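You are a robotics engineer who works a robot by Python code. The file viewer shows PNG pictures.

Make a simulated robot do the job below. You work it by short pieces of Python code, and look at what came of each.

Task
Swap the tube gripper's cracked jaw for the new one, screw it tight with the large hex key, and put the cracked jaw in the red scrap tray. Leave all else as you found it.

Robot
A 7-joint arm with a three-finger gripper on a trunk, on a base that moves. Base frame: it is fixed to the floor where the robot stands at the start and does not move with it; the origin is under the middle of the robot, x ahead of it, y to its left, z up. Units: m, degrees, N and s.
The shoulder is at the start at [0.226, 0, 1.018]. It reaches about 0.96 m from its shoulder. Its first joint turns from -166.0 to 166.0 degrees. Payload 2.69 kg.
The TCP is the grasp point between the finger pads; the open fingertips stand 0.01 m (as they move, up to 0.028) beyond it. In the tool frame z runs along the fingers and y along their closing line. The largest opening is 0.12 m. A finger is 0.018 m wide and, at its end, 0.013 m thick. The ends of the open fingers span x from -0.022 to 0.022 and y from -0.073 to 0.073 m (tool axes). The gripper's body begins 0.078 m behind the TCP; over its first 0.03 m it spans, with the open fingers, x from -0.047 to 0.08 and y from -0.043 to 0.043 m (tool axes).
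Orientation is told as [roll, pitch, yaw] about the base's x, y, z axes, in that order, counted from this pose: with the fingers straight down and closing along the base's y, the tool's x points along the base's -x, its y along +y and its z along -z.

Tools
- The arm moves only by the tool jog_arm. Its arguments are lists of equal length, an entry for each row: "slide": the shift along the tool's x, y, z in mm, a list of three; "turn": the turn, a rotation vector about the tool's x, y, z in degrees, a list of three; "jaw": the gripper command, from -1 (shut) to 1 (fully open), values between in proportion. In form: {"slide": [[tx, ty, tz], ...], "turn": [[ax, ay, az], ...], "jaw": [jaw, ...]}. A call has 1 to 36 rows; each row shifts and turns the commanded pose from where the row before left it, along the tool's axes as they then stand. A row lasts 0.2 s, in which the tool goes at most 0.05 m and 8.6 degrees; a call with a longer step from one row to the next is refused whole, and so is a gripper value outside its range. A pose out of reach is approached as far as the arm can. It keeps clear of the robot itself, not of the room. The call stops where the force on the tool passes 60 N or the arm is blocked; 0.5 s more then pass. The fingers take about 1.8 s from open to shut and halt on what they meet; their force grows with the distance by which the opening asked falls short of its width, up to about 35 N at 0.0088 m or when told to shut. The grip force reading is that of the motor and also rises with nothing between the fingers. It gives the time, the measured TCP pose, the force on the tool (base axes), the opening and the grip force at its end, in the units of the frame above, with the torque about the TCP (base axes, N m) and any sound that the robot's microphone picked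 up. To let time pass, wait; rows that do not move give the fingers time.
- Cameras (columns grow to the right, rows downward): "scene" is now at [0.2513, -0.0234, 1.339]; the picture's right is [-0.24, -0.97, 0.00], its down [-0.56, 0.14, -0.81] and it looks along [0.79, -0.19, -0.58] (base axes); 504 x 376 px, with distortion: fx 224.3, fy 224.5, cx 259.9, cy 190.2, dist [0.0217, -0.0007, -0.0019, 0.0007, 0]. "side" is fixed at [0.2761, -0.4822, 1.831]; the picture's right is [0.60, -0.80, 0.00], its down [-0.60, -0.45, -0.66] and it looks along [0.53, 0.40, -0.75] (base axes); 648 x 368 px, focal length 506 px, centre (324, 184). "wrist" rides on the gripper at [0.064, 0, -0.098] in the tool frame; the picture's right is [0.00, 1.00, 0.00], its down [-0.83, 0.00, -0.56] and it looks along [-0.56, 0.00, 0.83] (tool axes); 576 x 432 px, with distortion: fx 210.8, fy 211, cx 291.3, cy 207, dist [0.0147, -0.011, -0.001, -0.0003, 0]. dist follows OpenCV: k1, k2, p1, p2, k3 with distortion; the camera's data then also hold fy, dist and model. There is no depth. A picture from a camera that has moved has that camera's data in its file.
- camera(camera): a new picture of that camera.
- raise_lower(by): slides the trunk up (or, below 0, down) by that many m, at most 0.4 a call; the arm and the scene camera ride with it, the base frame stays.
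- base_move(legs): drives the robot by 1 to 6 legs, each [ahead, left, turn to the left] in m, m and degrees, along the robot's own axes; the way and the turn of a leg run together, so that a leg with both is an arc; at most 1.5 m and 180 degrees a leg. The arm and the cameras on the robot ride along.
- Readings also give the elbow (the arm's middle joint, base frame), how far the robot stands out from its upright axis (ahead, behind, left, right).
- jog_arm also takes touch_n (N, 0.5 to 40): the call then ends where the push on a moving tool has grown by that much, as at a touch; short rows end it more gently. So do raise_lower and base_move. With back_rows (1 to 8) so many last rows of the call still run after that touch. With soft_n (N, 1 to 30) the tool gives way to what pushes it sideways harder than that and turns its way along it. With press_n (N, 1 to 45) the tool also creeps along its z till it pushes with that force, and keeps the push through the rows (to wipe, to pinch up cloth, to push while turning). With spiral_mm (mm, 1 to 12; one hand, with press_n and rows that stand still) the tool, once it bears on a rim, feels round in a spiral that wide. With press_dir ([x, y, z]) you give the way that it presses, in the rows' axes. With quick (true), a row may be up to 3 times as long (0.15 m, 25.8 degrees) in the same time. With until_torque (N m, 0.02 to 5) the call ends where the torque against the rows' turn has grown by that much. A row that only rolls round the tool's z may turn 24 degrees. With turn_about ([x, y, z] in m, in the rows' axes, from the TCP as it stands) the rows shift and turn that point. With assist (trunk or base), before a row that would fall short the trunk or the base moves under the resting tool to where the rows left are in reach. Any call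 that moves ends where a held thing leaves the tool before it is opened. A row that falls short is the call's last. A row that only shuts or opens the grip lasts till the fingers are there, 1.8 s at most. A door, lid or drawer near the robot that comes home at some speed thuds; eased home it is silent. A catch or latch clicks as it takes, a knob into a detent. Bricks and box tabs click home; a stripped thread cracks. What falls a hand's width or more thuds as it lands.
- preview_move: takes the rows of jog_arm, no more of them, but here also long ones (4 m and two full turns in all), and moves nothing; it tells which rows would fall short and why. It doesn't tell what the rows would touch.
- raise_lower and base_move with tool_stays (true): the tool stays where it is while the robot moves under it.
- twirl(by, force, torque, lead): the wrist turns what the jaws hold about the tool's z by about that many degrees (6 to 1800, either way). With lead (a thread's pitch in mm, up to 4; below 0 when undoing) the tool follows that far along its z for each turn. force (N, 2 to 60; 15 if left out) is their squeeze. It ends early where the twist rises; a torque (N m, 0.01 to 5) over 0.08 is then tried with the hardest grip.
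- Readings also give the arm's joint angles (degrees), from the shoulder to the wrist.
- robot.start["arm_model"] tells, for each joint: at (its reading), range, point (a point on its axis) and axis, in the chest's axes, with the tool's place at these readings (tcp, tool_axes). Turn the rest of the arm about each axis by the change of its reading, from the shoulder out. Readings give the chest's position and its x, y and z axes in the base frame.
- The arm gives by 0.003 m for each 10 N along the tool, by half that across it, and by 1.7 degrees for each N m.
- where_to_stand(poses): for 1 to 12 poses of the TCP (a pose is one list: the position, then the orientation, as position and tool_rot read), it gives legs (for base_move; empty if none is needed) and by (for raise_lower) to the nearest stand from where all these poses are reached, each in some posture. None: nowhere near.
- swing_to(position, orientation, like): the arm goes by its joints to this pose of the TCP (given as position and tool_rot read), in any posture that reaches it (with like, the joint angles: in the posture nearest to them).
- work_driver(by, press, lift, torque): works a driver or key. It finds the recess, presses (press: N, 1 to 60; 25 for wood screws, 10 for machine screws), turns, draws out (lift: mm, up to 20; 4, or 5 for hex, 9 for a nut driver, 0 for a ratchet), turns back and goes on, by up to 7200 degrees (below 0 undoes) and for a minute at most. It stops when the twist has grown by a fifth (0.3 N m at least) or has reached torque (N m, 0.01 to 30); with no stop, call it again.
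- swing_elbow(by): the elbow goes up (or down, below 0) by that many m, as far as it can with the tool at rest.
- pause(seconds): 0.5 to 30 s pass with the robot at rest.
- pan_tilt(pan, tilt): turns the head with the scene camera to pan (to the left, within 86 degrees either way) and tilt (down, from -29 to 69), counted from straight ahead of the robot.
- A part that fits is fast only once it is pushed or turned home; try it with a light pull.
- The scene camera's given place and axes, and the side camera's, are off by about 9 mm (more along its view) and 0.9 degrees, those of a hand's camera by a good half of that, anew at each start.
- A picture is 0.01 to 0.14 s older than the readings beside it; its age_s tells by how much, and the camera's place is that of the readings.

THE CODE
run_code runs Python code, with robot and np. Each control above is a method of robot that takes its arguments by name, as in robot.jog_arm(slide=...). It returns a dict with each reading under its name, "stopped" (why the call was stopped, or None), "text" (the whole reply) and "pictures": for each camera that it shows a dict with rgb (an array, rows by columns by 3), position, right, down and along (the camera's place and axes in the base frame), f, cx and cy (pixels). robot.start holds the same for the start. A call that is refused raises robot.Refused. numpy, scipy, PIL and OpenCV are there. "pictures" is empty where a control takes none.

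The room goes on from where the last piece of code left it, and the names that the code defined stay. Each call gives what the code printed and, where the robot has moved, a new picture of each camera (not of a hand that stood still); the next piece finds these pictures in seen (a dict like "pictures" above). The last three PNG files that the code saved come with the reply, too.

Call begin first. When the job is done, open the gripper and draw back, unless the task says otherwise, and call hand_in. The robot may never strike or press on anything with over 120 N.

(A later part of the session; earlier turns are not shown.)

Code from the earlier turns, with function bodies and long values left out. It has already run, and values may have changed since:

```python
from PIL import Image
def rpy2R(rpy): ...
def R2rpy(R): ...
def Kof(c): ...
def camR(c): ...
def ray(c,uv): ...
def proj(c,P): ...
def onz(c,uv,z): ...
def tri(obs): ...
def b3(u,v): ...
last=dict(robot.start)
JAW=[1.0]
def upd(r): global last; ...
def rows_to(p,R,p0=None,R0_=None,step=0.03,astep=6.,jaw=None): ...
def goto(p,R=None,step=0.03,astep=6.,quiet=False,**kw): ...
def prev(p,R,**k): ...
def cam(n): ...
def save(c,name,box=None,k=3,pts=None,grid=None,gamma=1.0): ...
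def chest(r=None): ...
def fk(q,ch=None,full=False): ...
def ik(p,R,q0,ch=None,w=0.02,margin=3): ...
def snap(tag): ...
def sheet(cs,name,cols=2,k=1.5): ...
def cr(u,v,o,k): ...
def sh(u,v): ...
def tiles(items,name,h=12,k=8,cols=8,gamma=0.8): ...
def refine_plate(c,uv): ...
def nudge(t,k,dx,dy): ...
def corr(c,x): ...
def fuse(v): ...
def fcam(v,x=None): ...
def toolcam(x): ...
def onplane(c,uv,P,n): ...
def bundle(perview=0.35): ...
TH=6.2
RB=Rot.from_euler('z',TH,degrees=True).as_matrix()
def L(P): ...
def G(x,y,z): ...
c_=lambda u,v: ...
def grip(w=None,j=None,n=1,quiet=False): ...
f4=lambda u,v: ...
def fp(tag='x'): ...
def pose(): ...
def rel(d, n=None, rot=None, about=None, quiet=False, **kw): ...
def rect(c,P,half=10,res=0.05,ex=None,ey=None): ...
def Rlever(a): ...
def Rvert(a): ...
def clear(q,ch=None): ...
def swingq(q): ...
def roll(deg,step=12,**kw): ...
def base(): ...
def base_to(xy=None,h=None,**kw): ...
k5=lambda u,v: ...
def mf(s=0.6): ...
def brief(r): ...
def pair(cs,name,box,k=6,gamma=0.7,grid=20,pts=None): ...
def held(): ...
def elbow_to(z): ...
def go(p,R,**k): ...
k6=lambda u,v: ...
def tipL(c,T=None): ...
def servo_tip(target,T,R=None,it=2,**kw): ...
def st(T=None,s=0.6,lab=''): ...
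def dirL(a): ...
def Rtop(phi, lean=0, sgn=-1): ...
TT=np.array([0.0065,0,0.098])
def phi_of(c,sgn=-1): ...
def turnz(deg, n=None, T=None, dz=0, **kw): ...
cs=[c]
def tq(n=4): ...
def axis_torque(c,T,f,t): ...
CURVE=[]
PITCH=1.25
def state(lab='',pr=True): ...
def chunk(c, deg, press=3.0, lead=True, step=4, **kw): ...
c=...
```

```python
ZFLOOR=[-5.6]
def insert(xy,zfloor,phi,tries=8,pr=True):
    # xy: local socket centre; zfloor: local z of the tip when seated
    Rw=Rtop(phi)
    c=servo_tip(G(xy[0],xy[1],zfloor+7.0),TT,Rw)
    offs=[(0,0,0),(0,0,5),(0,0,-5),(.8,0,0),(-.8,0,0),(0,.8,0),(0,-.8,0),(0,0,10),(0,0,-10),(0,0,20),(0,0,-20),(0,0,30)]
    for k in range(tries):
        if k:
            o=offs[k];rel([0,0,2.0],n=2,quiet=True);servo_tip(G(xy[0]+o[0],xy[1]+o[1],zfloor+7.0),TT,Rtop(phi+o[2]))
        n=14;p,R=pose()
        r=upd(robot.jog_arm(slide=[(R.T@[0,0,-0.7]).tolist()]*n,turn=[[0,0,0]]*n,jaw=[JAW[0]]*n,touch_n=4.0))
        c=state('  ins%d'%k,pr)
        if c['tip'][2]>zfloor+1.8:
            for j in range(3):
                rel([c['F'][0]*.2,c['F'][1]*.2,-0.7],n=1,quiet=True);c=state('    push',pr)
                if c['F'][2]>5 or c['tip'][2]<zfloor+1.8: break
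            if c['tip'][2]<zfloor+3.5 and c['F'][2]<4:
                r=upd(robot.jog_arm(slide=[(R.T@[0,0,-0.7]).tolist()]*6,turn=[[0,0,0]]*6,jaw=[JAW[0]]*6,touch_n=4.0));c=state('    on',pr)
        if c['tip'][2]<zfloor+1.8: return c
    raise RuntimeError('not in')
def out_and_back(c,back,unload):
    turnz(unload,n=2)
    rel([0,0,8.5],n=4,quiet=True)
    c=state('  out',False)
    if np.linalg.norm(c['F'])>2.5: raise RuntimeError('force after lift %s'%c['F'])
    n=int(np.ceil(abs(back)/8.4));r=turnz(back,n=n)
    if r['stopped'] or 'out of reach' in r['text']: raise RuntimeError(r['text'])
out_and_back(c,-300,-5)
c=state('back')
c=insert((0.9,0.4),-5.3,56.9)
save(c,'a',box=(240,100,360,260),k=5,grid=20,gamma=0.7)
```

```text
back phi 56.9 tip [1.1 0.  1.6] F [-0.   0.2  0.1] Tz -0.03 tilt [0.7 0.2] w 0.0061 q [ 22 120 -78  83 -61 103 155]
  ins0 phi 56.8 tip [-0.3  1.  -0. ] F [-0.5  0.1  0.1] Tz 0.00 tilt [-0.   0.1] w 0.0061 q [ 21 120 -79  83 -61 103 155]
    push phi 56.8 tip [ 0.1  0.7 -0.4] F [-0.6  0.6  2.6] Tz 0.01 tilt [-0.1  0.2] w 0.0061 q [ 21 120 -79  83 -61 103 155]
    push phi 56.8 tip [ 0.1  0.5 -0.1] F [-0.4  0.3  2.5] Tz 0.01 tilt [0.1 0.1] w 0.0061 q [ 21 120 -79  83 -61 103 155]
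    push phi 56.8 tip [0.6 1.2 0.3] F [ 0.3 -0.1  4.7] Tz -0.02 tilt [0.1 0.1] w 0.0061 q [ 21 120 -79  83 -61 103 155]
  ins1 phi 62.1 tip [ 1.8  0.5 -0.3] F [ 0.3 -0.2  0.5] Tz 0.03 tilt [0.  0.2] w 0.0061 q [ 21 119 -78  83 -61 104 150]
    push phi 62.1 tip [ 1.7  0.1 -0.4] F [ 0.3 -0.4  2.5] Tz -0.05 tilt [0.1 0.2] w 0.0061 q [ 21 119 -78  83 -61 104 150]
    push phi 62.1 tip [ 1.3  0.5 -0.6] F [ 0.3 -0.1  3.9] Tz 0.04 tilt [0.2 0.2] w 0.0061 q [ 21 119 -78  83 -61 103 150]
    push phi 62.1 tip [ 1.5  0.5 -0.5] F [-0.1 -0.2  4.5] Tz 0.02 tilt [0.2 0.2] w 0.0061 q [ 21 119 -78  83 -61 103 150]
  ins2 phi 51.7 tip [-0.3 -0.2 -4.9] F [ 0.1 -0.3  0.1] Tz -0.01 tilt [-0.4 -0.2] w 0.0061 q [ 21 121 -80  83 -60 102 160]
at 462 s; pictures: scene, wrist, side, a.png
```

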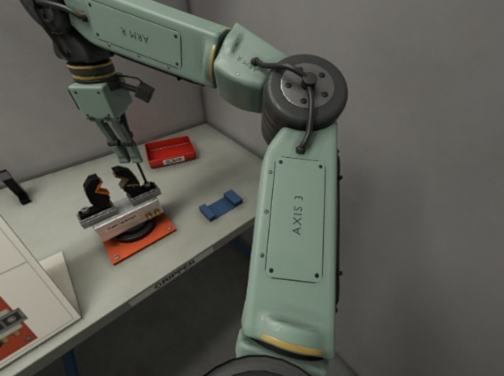

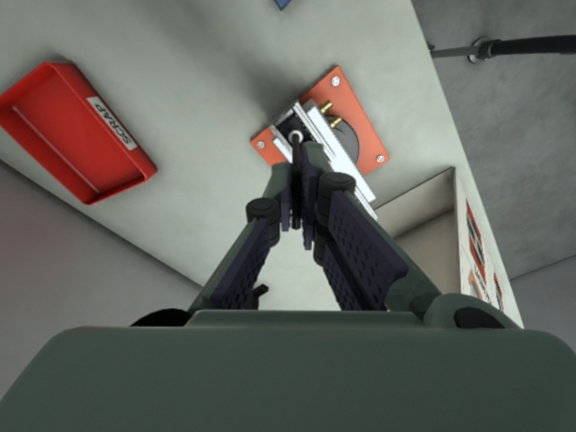

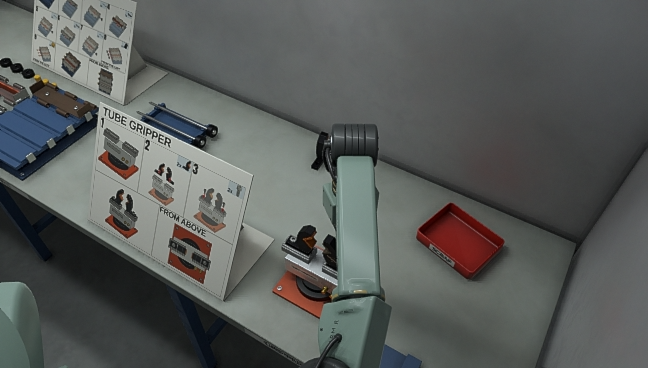

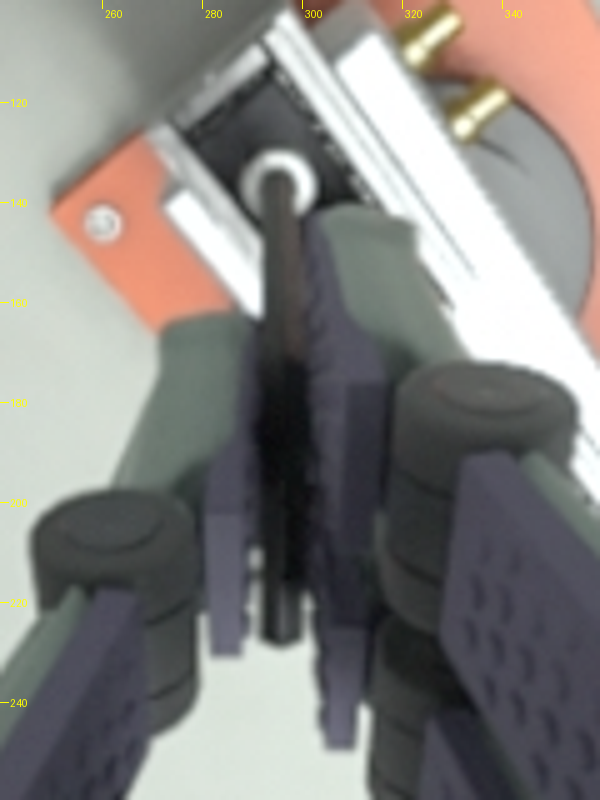

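```python
TT=np.array([0.0057,-0.0006,0.098]);XY=(0.7,0.2)
LOG=[]
def stroke(c,phi_end,sign=1,maxT=0.25,piece=62,pr=True):
    ph=c['phi'] if (sign>0 or c['phi']>180) else c['phi']+360
    tot=phi_end-ph;n=int(np.ceil(abs(tot)/piece));zs=[]
    for i in range(n):
        r=chunk(c,tot/n,step=5);c=state('',pr);zs.append(c['tip'][2]+c['F'][2]*0.3);LOG.append((c['phi'],c['tip'],c['F'],c['Tz']))
        if r['stopped'] or 'out of reach' in r['text'] or np.linalg.norm(c['F'])>12 or abs(c['Tz'])>maxT: print(r['text']);raise RuntimeError('stroke stopped')
    return c,zs
rel([0,0,-1.2],n=2,quiet=True);c=state('seat')
c,zs=stroke(c,362);print(zs)
TURNS=(362-185+300)/360
```

```text
seat phi 51.7 tip [ 0.6  0.1 -4.9] F [ 0.3 -0.2  2.7] Tz 0.03 tilt [-0.4 -0.2] w 0.0061 q [ 21 121 -80  83 -60 102 160]
 phi 103.2 tip [ 0.8  0.4 -5. ] F [-1.   1.3  2.3] Tz -0.02 tilt [-0.1 -0. ] w 0.0061 q [ 21 115 -74  84 -65 107 111]
 phi 154.8 tip [-0.3 -0.2 -5.5] F [-1.2  0.7  5. ] Tz 0.02 tilt [-0.3 -0.2] w 0.0061 q [ 20 111 -70  85 -69 111  62]
 phi 206.6 tip [ 0.7  0.1 -5.5] F [-2.1 -0.1  2. ] Tz 0.03 tilt [-0.1 -0.4] w 0.0061 q [ 21 112 -70  85 -69 110   9]
 phi 258.4 tip [ 0.1  0.7 -4.5] F [-1.8 -0.4  2.3] Tz -0.04 tilt [ 0.2 -0.4] w 0.0061 q [ 20 110 -69  84 -71 112 -43]
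 phi 309.9 tip [ 0.5  0.5 -4.7] F [-1.9 -2.   3.8] Tz -0.02 tilt [ 0.3 -0.3] w 0.0061 q [ 19 111 -70  83 -71 111 -95]
 phi 1.8 tip [ 0.8  0.1 -4.8] F [-0.7 -0.9  3.7] Tz 0.02 tilt [0.7 0. ] w 0.0061 q [  19  109  -68   84  -72  112 -146]
[np.float64(-4.301), np.float64(-4.003), np.float64(-4.909), np.float64(-3.816), np.float64(-3.5660000000000003), np.float64(-3.702)]
at 481 s; pictures: scene, wrist, side
```

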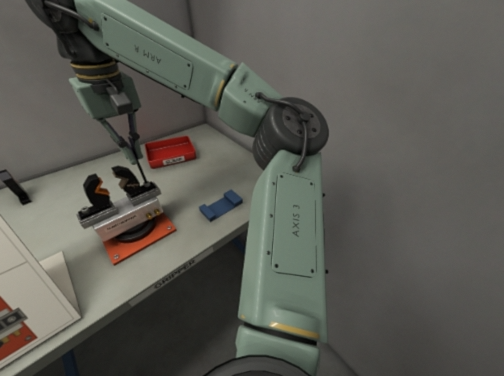

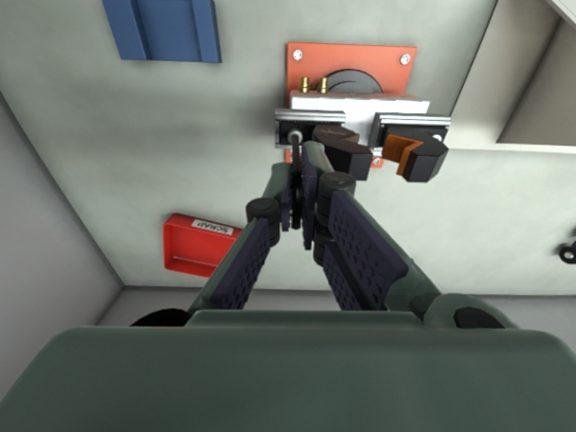

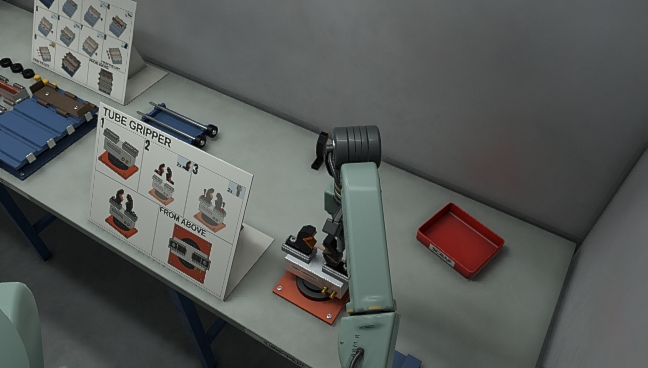

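```python
def zseat(n=3): return float(np.mean([l[1][2] for l in LOG[-n:]]))
def undo_cycle(pr=False):
    global c,TURNS
    zf=zseat()+0.2
    out_and_back(c,-300,-6)
    c=insert(XY,zf,c['phi']+360-6-300 if c['phi']<180 else c['phi']-306,pr=True)
    if c['F'][2]<1.5: rel([0,0,-1.0],n=2,quiet=True);c=state('',False)
    c,zs=stroke(c,362,pr=pr);TURNS+=300/360
    print('turns %.2f'%TURNS,'z',[float(l[1][2]) for l in LOG[-5:]],'Tz',[round(float(l[3]),2) for l in LOG[-5:]],'Fz',[round(float(l[2][2]),1) for l in LOG[-5:]])
for k in range(3): undo_cycle()
```

```text
ins0 phi 55.9 tip [-0.4 -1.  -0.1] F [ 0.  -0.2  0.5] Tz -0.02 tilt [ 0.1 -0.4] w 0.0061 q [ 22 122 -80  83 -59 102 155]
    push phi 55.9 tip [-0.3 -1.2  0. ] F [ 0.1 -0.1  2.4] Tz 0.01 tilt [ 0.2 -0.4] w 0.0061 q [ 22 122 -80  83 -59 102 155]
    push phi 55.9 tip [-0.2 -1.  -0.1] F [-0.6  0.5  4.7] Tz -0.02 tilt [ 0.  -0.3] w 0.0061 q [ 22 122 -81  83 -59 102 155]
    push phi 55.9 tip [-0.3 -1.  -0.2] F [-0.2  0.7  4.6] Tz 0.02 tilt [ 0.1 -0.5] w 0.0061 q [ 22 122 -81  83 -59 102 155]
  ins1 phi 60.8 tip [ 1.6  0.9 -0.3] F [-0.1  0.   0.8] Tz -0.03 tilt [-0.1  0.3] w 0.0061 q [ 21 121 -80  83 -60 102 150]
    push phi 60.8 tip [ 1.7  0.8 -0.3] F [ 0.1 -0.3  2.4] Tz 0.02 tilt [-0.   0.2] w 0.0061 q [ 21 121 -80  83 -60 102 150]
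    push phi 60.8 tip [ 1.5  1.  -0.3] F [ 0.2 -0.3  2.5] Tz -0.02 tilt [-0.1  0.2] w 0.0061 q [ 21 121 -80  83 -60 102 150]
    push phi 60.8 tip [ 1.5  0.3 -0.2] F [ 0.3 -0.2  5. ] Tz -0.01 tilt [0.  0.1] w 0.0061 q [ 22 121 -80  83 -60 102 150]
  ins2 phi 50.8 tip [ 1.5 -0.   0.3] F [-0.2 -0.1 -0. ] Tz 0.01 tilt [ 0.2 -0.1] w 0.0061 q [ 21 120 -78  83 -61 103 161]
    push phi 50.8 tip [ 0.6  0.  -0.2] F [-0.7  0.2  1.2] Tz 0.02 tilt [ 0.1 -0.1] w 0.0061 q [ 21 120 -79  83 -61 103 161]
    push phi 50.8 tip [ 0.6 -0.  -0.4] F [-0.5  0.7  0.2] Tz 0.01 tilt [ 0.1 -0.1] w 0.0061 q [ 21 120 -79  83 -61 103 161]
    push phi 50.8 tip [ 0.8 -0.1 -1.5] F [-0.6  0.   0.1] Tz -0.03 tilt [ 0.1 -0.1] w 0.0061 q [ 21 120 -79  83 -61 103 161]
    on phi 50.8 tip [ 0.6 -0.  -4.5] F [ 0.4 -0.1  0.2] Tz -0.00 tilt [ 0.2 -0.1] w 0.0061 q [ 22 120 -79  84 -61 103 161]
turns 2.16 z [-4.9, -4.2, -4.1, -4.1, -3.7] Tz [-0.01, -0.01, -0.02, -0.02, 0.0] Fz [3.5, 4.4, 4.4, 5.3, 2.8]
  ins0 phi 55.2 tip [ 1.2  0.2 -3.6] F [ 0.5 -0.  -0.2] Tz -0.01 tilt [0.  0.4] w 0.0061 q [ 22 120 -80  83 -60 102 156]
turns 2.99 z [-3.3, -2.7, -2.9, -2.2, -2.1] Tz [0.01, -0.0, -0.02, -0.04, -0.01] Fz [3.1, 5.2, -0.1, 2.5, 3.2]
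  ins0 phi 56.0 tip [ 0.6 -0.6 -2.4] F [0.1 0.2 0. ] Tz -0.01 tilt [-0.1 -0.2] w 0.0061 q [ 21 120 -80  83 -60 103 156]
turns 3.83 z [-2.1, -1.6, -1.7, -1.8, -1.2] Tz [-0.03, -0.02, -0.0, -0.01, -0.02] Fz [4.9, 3.1, 4.4, 6.0, 3.6]
at 604 s; pictures: scene, wrist, side
```

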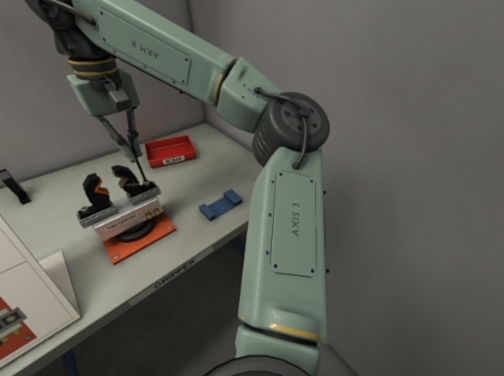

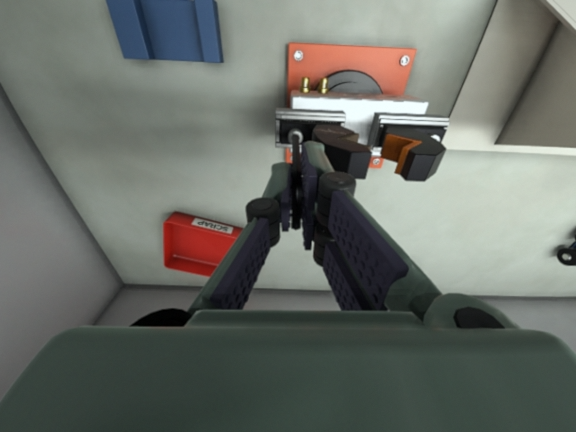

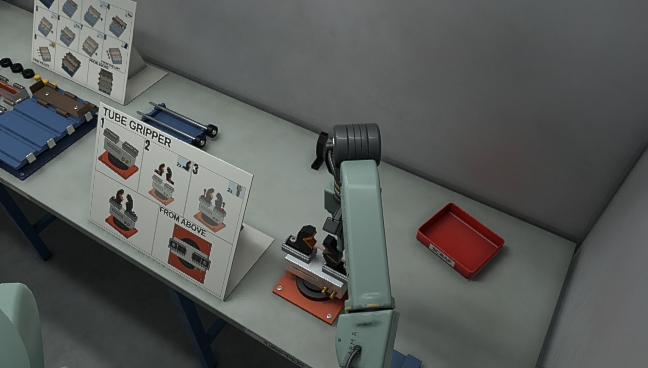

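```python
def insert(xy,zfloor,phi,tries=10,pr=True):
    offs=[(0,0,0),(0,0,0),(0,0,-4),(0,0,4),(.7,0,0),(-.7,0,0),(0,.7,0),(0,-.7,0),(0,0,10),(0,0,-10),(0,0,20),(0,0,-20),(0,0,30)]
    for k in range(tries):
        o=offs[k]
        if k: rel([0,0,2.0],n=2,quiet=True)
        tg=G(xy[0]+o[0],xy[1]+o[1],zfloor+6.8)
        servo_tip(tg,TT,Rtop(phi+o[2]),it=2)
        n=14;p,R=pose()
        r=upd(robot.jog_arm(slide=[(R.T@[0,0,-0.7]).tolist()]*n,turn=[[0,0,0]]*n,jaw=[JAW[0]]*n,touch_n=4.0))
        c=state('  ins%d'%k,pr)
        for j in range(4):
            if c['tip'][2]<zfloor+1.8: return c
            e=RB@np.r_[np.array(xy)+o[:2]-c['tip'][:2],0]
            if c['tip'][2]<zfloor+3.8 and c['F'][2]<3:
                upd(robot.jog_arm(slide=[(R.T@[0,0,-0.7]).tolist()]*7,turn=[[0,0,0]]*7,jaw=[JAW[0]]*7,touch_n=4.0));c=state('    on',False)
            else:
                rel([e[0]*.7+c['F'][0]*.2,e[1]*.7+c['F'][1]*.2,-0.8 if c['F'][2]<3 else 0],n=2,quiet=True);c=state('    push',False)
        if c['tip'][2]<zfloor+1.8: return c
    raise RuntimeError('not in')
for k in range(3):
    undo_cycle()
    if LOG[-1][1][2]+LOG[-2][1][2]-LOG[-7][1][2]-LOG[-8][1][2]<0.6: print('no rise');break
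save(c,'a',box=(240,100,360,200),k=8,grid=20,gamma=0.7)
```

```text
ins0 phi 56.3 tip [ 0.8 -0.3 -1.6] F [ 0.1 -0.2  0.2] Tz -0.02 tilt [-0.2  0.1] w 0.0061 q [ 21 120 -79  83 -60 103 155]
turns 4.66 z [-1.8, -1.0, -1.4, -0.9, -0.9] Tz [-0.01, 0.01, -0.02, -0.04, -0.02] Fz [3.0, 2.7, 3.1, 4.9, 3.3]
  ins0 phi 55.7 tip [ 1.2  0.  -1.4] F [ 0.5  0.1 -0.1] Tz 0.02 tilt [-0.1  0.1] w 0.0061 q [ 21 121 -80  83 -60 102 155]
turns 5.49 z [-1.5, -1.3, -1.0, -1.7, -1.0] Tz [0.02, -0.01, 0.04, -0.05, -0.05] Fz [3.5, 3.1, 2.9, 3.4, 3.7]
no rise
at 672 s; pictures: scene, wrist, side, a.png
```

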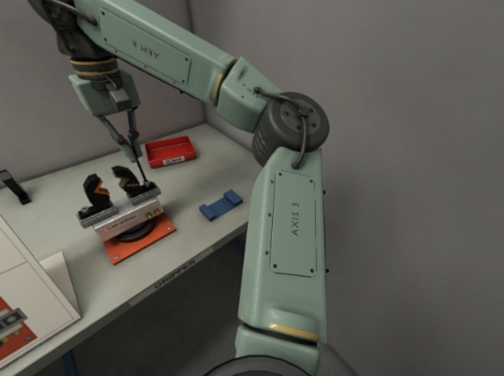

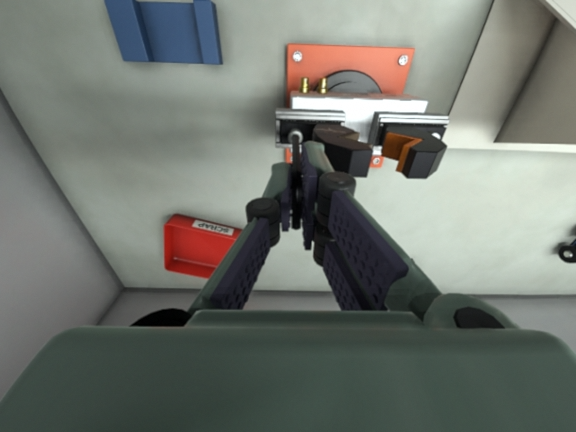

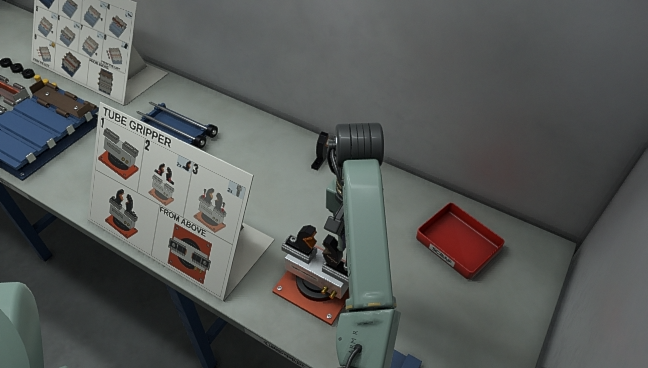

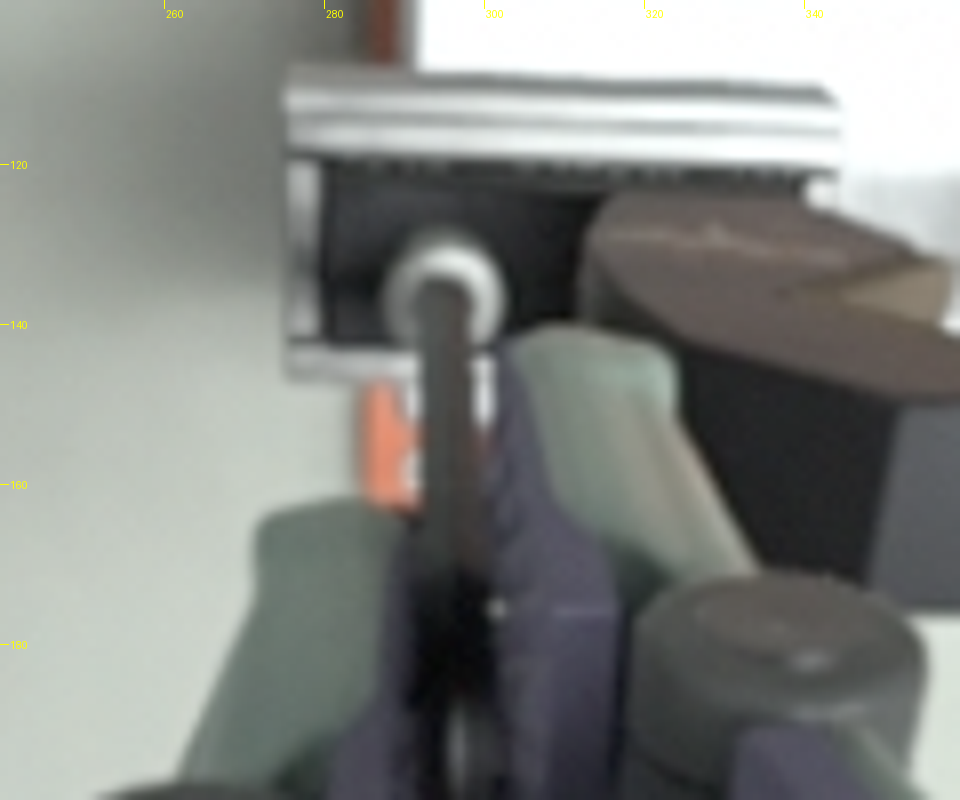

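```python
turnz(-4,n=2);rel([0,0,12],n=6,quiet=True);c=state('out')
rel([0,0,5],quiet=True)
go(G(55,0,110),Rtop(0),quiet=True)
go(G(55,129,100),Rtop(0),quiet=True)
r=go(G(52,135,20),Rtop(0),touch_n=4,step=0.008);print(last['elbow'])
Hs=[fp()]
rel(RB@[5,6,0],quiet=True);Hs.append(fp())
rel(RB@[-7,-3,-3],quiet=True);Hs.append(fp())
SL0=G(1.5,129,-0.5)
ims=[rect(c,SL0) for c in Hs];ims.append(np.mean(ims,axis=0).astype(np.uint8))
Image.fromarray(np.hstack(ims)).save('a.png')
```

```text
out phi 357.8 tip [ 1.7 -0.   9.1] F [0.2 0.5 0. ] Tz 0.01 tilt [ 0.4 -0. ] w 0.0061 q [  18  112  -69   81  -70  112 -143]
t 683.2 pos [0.776, -0.0517, 0.9899] rot [0.0, -0.2, 6.2] F [-0.1, -0.2, -0.2] T [0.01, 0.01, -0.01] w 0.0061 g 34.1 q [2.2, 106.7, -77.7, 81.7, -74.9, 104.0, -133.0]
[0.538, -0.3085, 1.1303]
at 685 s; pictures: scene, wrist, side, a.png
```

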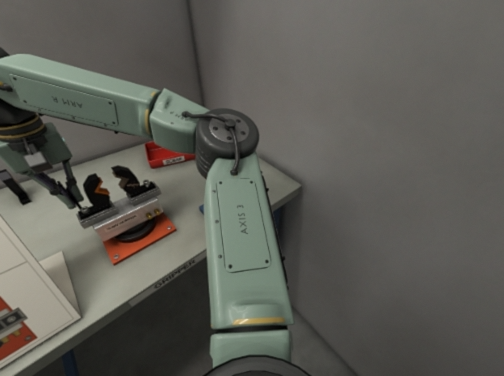

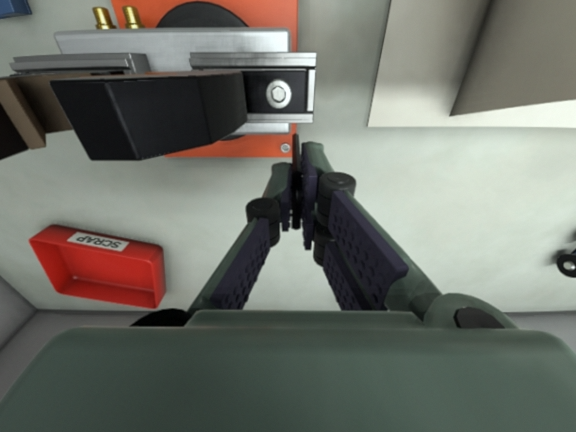

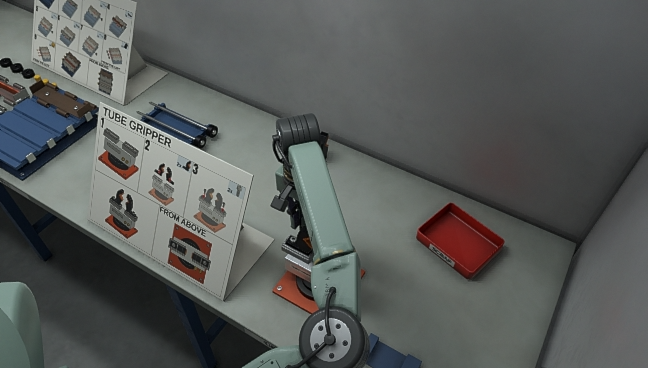

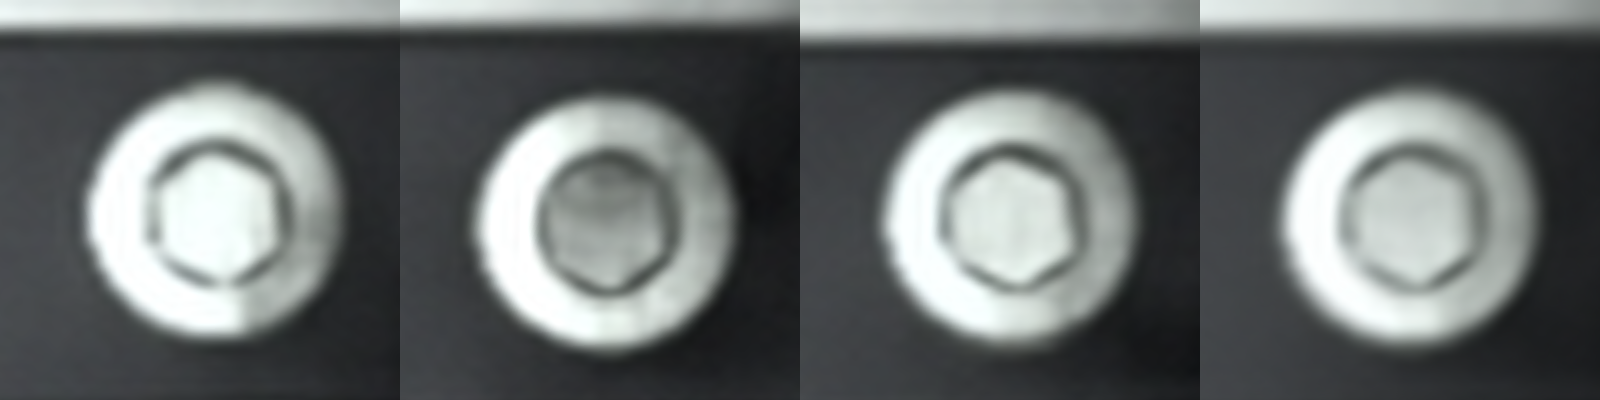

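```python
go(G(55,129,112),Rtop(0),quiet=True)
rel([0,0,0],n=22,rot=[0,0,-175],quiet=True)
XYL=(0.5,128.4)
go(G(XYL[0],XYL[1],10)-Rtop(185.5)@TT,Rtop(185.5));print(last['elbow'])
c=insert(XYL,-5.6,185.5)
c=state('in')
save(c,'a',box=(240,100,360,200),k=8,grid=20,gamma=0.7)
```

```text
t 693.3 pos [0.7216, -0.0652, 1.0806] rot [-0.4, -0.2, -167.9] F [-0.2, -0.2, -0.2] T [0.02, 0.03, 0.01] w 0.0061 g 34.1 q [8.5, 118.5, -74.7, 84.6, -61.6, 106.0, 42.0]
[0.4981, -0.3232, 1.1987]
  ins0 phi 185.4 tip [  1.2 129.3  -1.4] F [0.4 0.1 0.4] Tz 0.04 tilt [ 0.1 -0.1] w 0.0061 q [  9 118 -75  86 -62 105  43]
in phi 185.3 tip [ -0.3 128.7  -4.1] F [ 0.8  0.3 -0.7] Tz -0.02 tilt [ 0.2 -0.1] w 0.0061 q [  9 118 -75  87 -62 104  43]
at 702 s; pictures: scene, wrist, side, a.png
```

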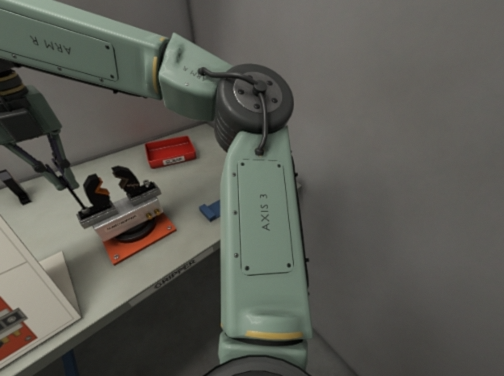

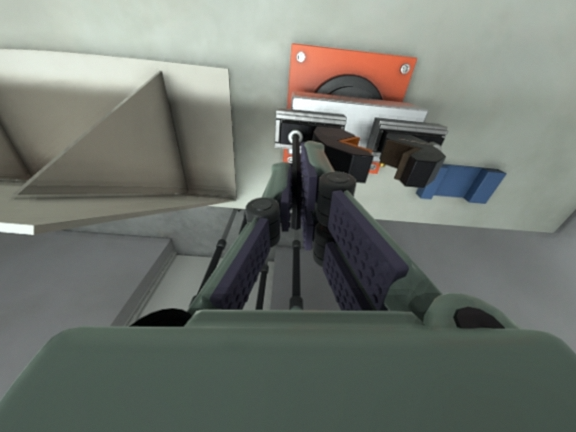

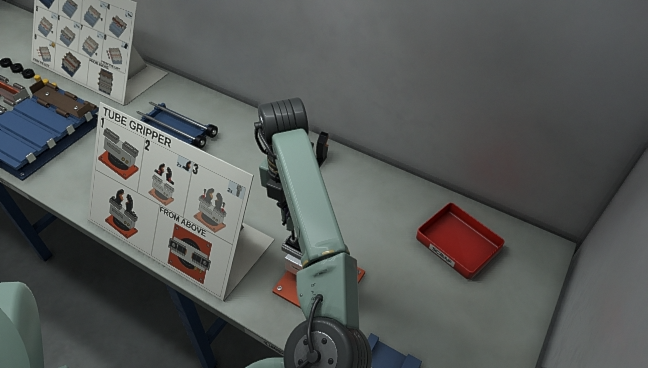

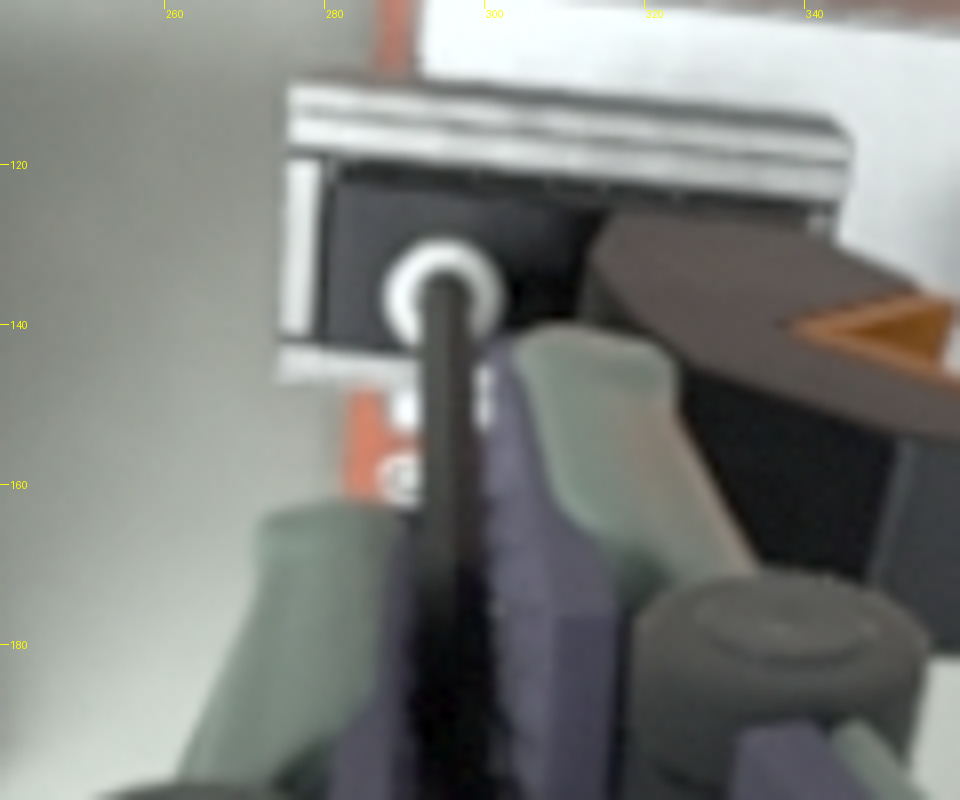

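```python
def seat():
    for i in range(6):
        c=state('seat')
        if c['F'][2]>1.8: return c
        rel([0,0,-0.7],n=1,quiet=True)
    return c
def release_key(c,lean=2.5):
    ph=c['phi']
    rel([0,0,0.3],n=3,rot=np.cross([0,0,1],dirL(ph))*lean,about=TT,quiet=True);state('lean')
    cs=[]
    for w in (0.010,0.018,0.028):
        grip(w,n=4,quiet=True);mf(1.0);cs.append(fp())
    mf(2.0);cs.append(fp());return cs
c=seat();cs=release_key(c)
pair(cs,'a',(250,110,340,250),k=5)
```

```text
seat phi 185.3 tip [ -0.3 128.7  -4.1] F [ 0.6  0.1 -0.4] Tz 0.02 tilt [ 0.2 -0.1] w 0.0061 q [  9 118 -75  87 -62 104  43]
seat phi 185.3 tip [ -0.3 128.7  -4. ] F [ 0.7  0.1 -0.5] Tz -0.00 tilt [ 0.2 -0.1] w 0.0061 q [  9 118 -75  87 -62 104  43]
seat phi 185.4 tip [ -0.4 128.2  -5.1] F [ 0.4  0.1 -0. ] Tz -0.02 tilt [ 0.1 -0.1] w 0.0061 q [  9 118 -75  87 -62 104  43]
seat phi 185.4 tip [ -0.4 128.2  -5.1] F [ 0.4  0.1 -0.2] Tz 0.03 tilt [ 0.1 -0.1] w 0.0061 q [  9 118 -75  87 -62 104  43]
seat phi 185.3 tip [ -0.3 127.8  -5.8] F [ 0.3 -0.2  1. ] Tz -0.01 tilt [ 0.2 -0.1] w 0.0061 q [  9 118 -75  87 -62 104  43]
seat phi 185.3 tip [ -0.4 127.8  -5.8] F [-0.1 -0.1  2.4] Tz 0.04 tilt [ 0.2 -0.1] w 0.0061 q [  9 118 -75  87 -62 104  43]
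lean phi 185.3 tip [  0.2 128.8  -5.4] F [ 0.4 -0.3  2.4] Tz -0.01 tilt [2.4 0.5] w 0.0061 q [ 12 118 -74  90 -63 102  44]
at 716 s; pictures: scene, wrist, side, a.png
```

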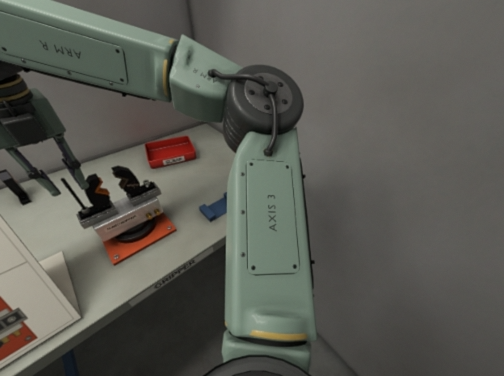

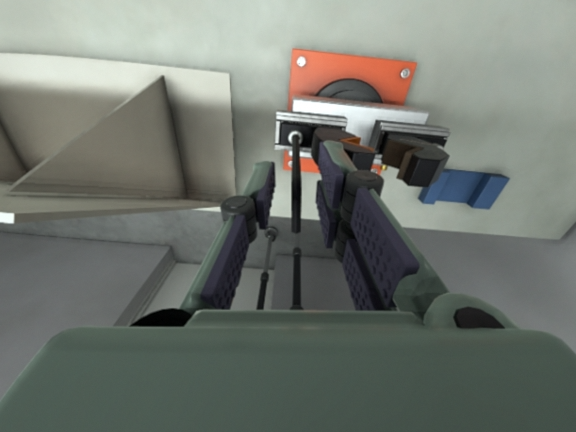

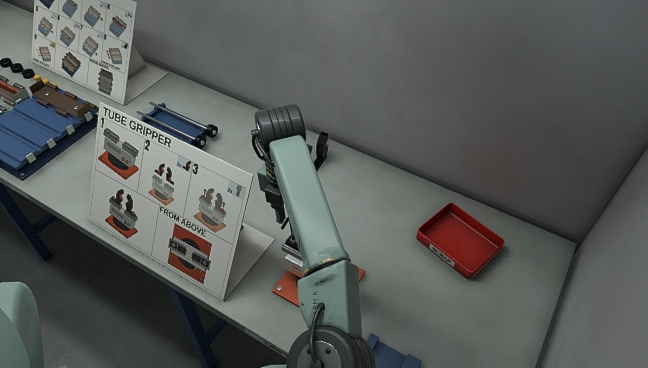

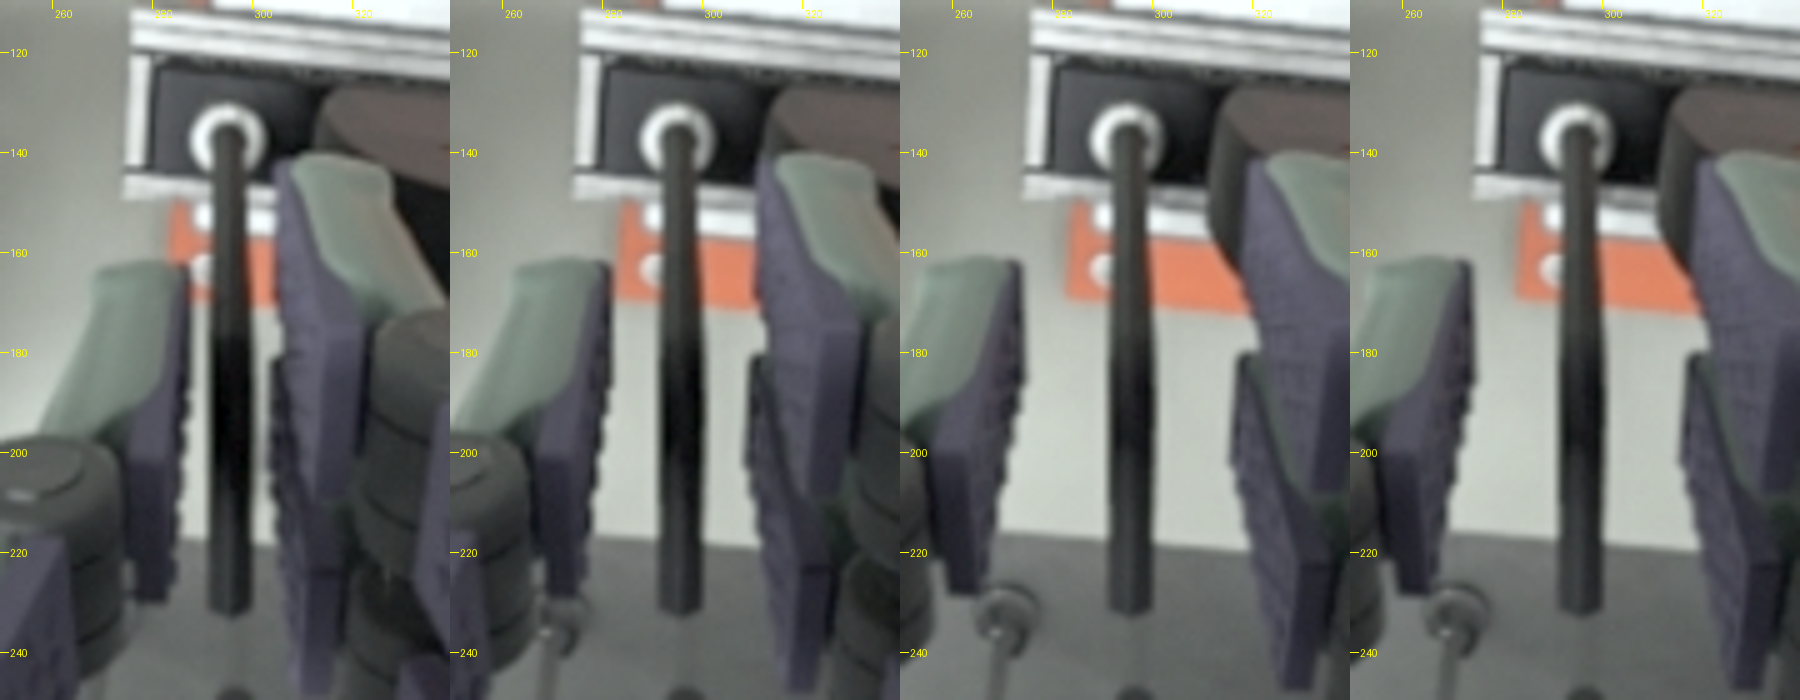

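```python
PARK=cs[-1]
rel([0,0,38],n=6,quiet=True)
go(G(0.6,31,128),[0,0,TH+150],quiet=True)
grip(0.04,n=2,quiet=True)
RJ=rpy2R([0,0,TH+90.1])
go(G(0.6,31,110),RJ,quiet=True);print(last['elbow'])
r=go(G(0.6,31,52),RJ,step=0.006,touch_n=4)
c=servo_tip(G(0.6,31,50),np.zeros(3),RJ,touch_n=4);print(L(c['tp']),R2rpy(c['tR']))
J0=c;save(c,'a',box=(220,70,370,270),k=6,grid=20,gamma=0.6)
```

```text
[0.4619, -0.3619, 1.2051]
t 727.2 pos [0.7388, -0.1589, 1.0223] rot [0.1, 0.1, 96.5] F [0.4, -0.2, -0.4] T [0.01, 0.04, 0.0] w 0.04 g 0.0 q [20.3, 115.2, -78.9, 89.7, -64.4, 100.2, 127.7]
[-0.6 31.3 49.6] [ 0.1092  0.0162 96.4748]
at 729 s; pictures: scene, wrist, side, a.png
```

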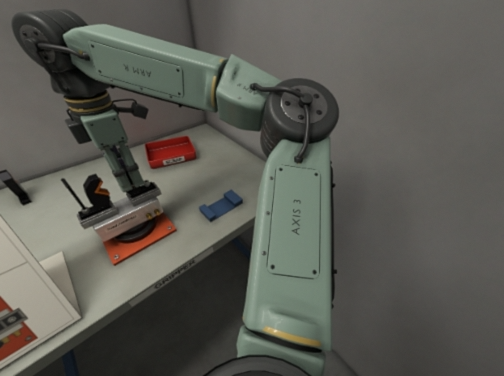

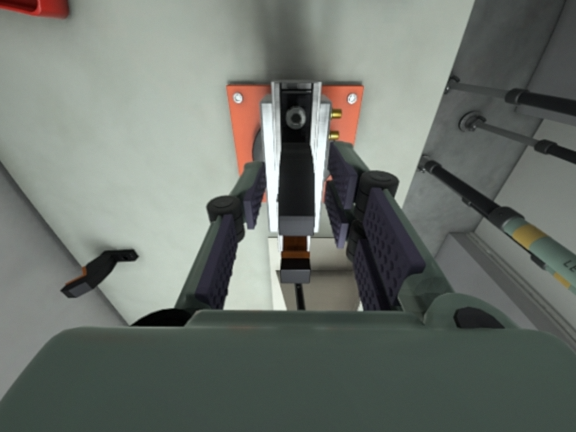

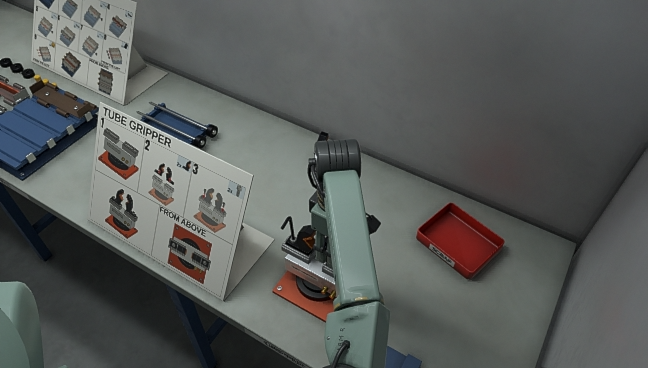

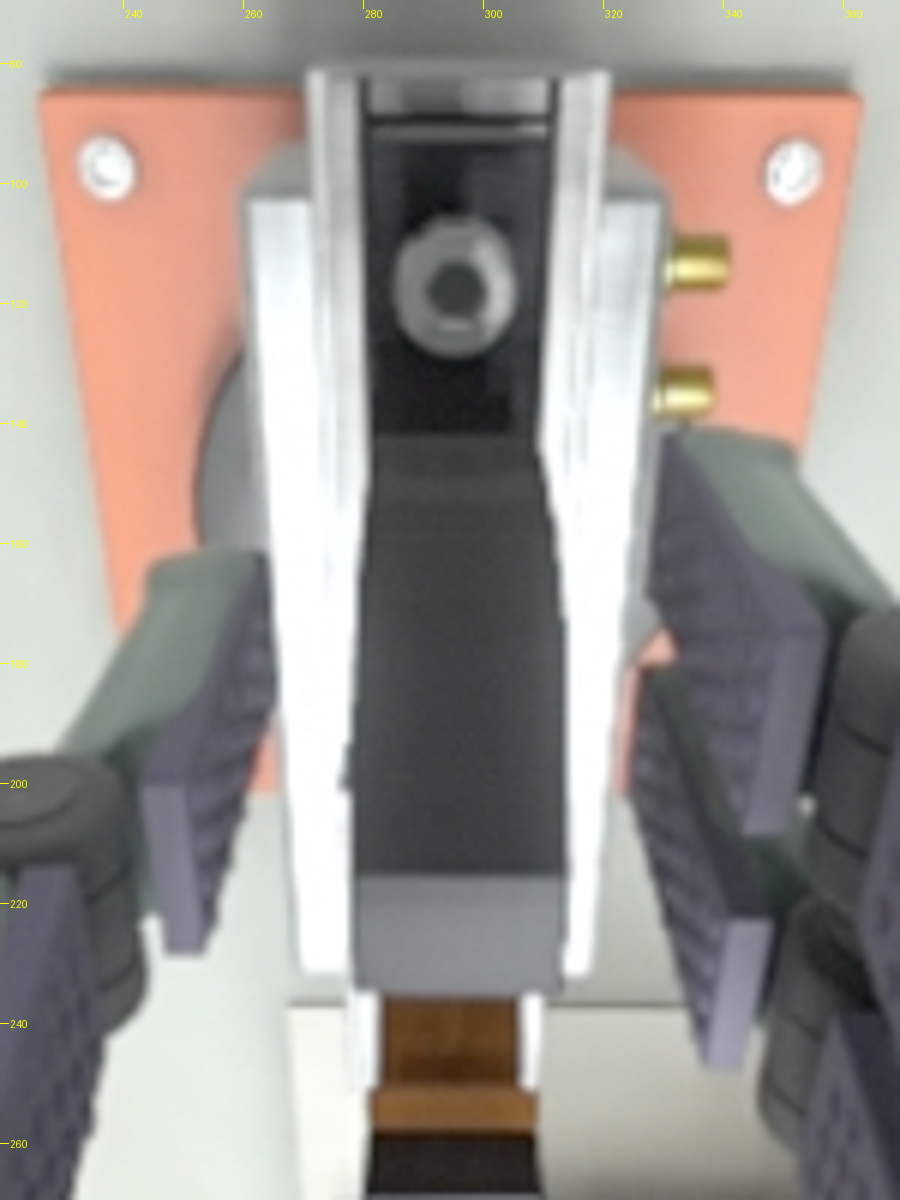

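```python
rel(RB@[0.6,0,0],n=1,quiet=True)
grip(0.024,n=2,quiet=True);grip(0.013,n=4)
J1=fp();print(L(J1['tp']),R2rpy(J1['tR']),mf())
cs=[J1]
for dz in (4,4,5,10):
    r=rel([0,0,dz],n=int(dz*1.2),touch_n=8);c=fp();cs.append(c);print(L(c['tp']),mf())
    if r['stopped']: break
pair(cs,'a',(260,70,330,250),k=5,gamma=0.6)
```

```text
t 731.2 pos [0.7364, -0.1593, 1.0208] rot [-0.1, -0.2, 96.1] F [-0.35, -0.38, 0.02] T [-0.01, 0.01, -0.01] w 0.0199 g 27.5 q [20.7, 115.1, -78.8, 90.4, -64.4, 99.7, 128.2]
[-0.  31.6 50. ] [-0.1396 -0.2099 96.1506] [-0.31  0.29 -0.15]
t 733.0 pos [0.7367, -0.159, 1.0222] rot [0.1, -0.2, 96.1] F [0.2, 0.2, -3.8] T [0.0, -0.01, -0.02] w 0.0199 g 27.9 q [20.6, 115.2, -78.7, 90.0, -64.2, 100.0, 128.0]
[ 0.6 31.8 51.5] [-0.22  0.21 -3.87]
t 734.9 pos [0.7382, -0.1601, 1.0265] rot [0.0, -0.2, 96.1] F [0.4, -0.7, -3.4] T [-0.02, 0.01, 0.02] w 0.0199 g 27.1 q [20.5, 115.6, -78.5, 89.6, -63.9, 100.3, 127.9]
[ 0.8 31.2 56.4] [-0.36  0.5  -4.53]
t 737.3 pos [0.7373, -0.1594, 1.0323] rot [0.0, -0.2, 96.1] F [0.7, 0.1, -4.4] T [0.03, 0.03, 0.0] w 0.0199 g 27.6 q [20.2, 116.0, -78.3, 88.8, -63.7, 100.8, 127.7]
[ 0.8 32.  61.9] [-0.06 -0.12 -4.02]
t 740.8 pos [0.7382, -0.1597, 1.042] rot [0.0, -0.2, 96.1] F [-0.4, -0.4, -4.9] T [0.03, 0.01, 0.03] w 0.0199 g 27.8 q [20.0, 116.7, -77.8, 87.8, -63.1, 101.6, 127.3]
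[ 1.4 32.1 71.5] [ 0.37  0.1  -4.  ]
at 741 s; pictures: scene, wrist, side, a.png
```

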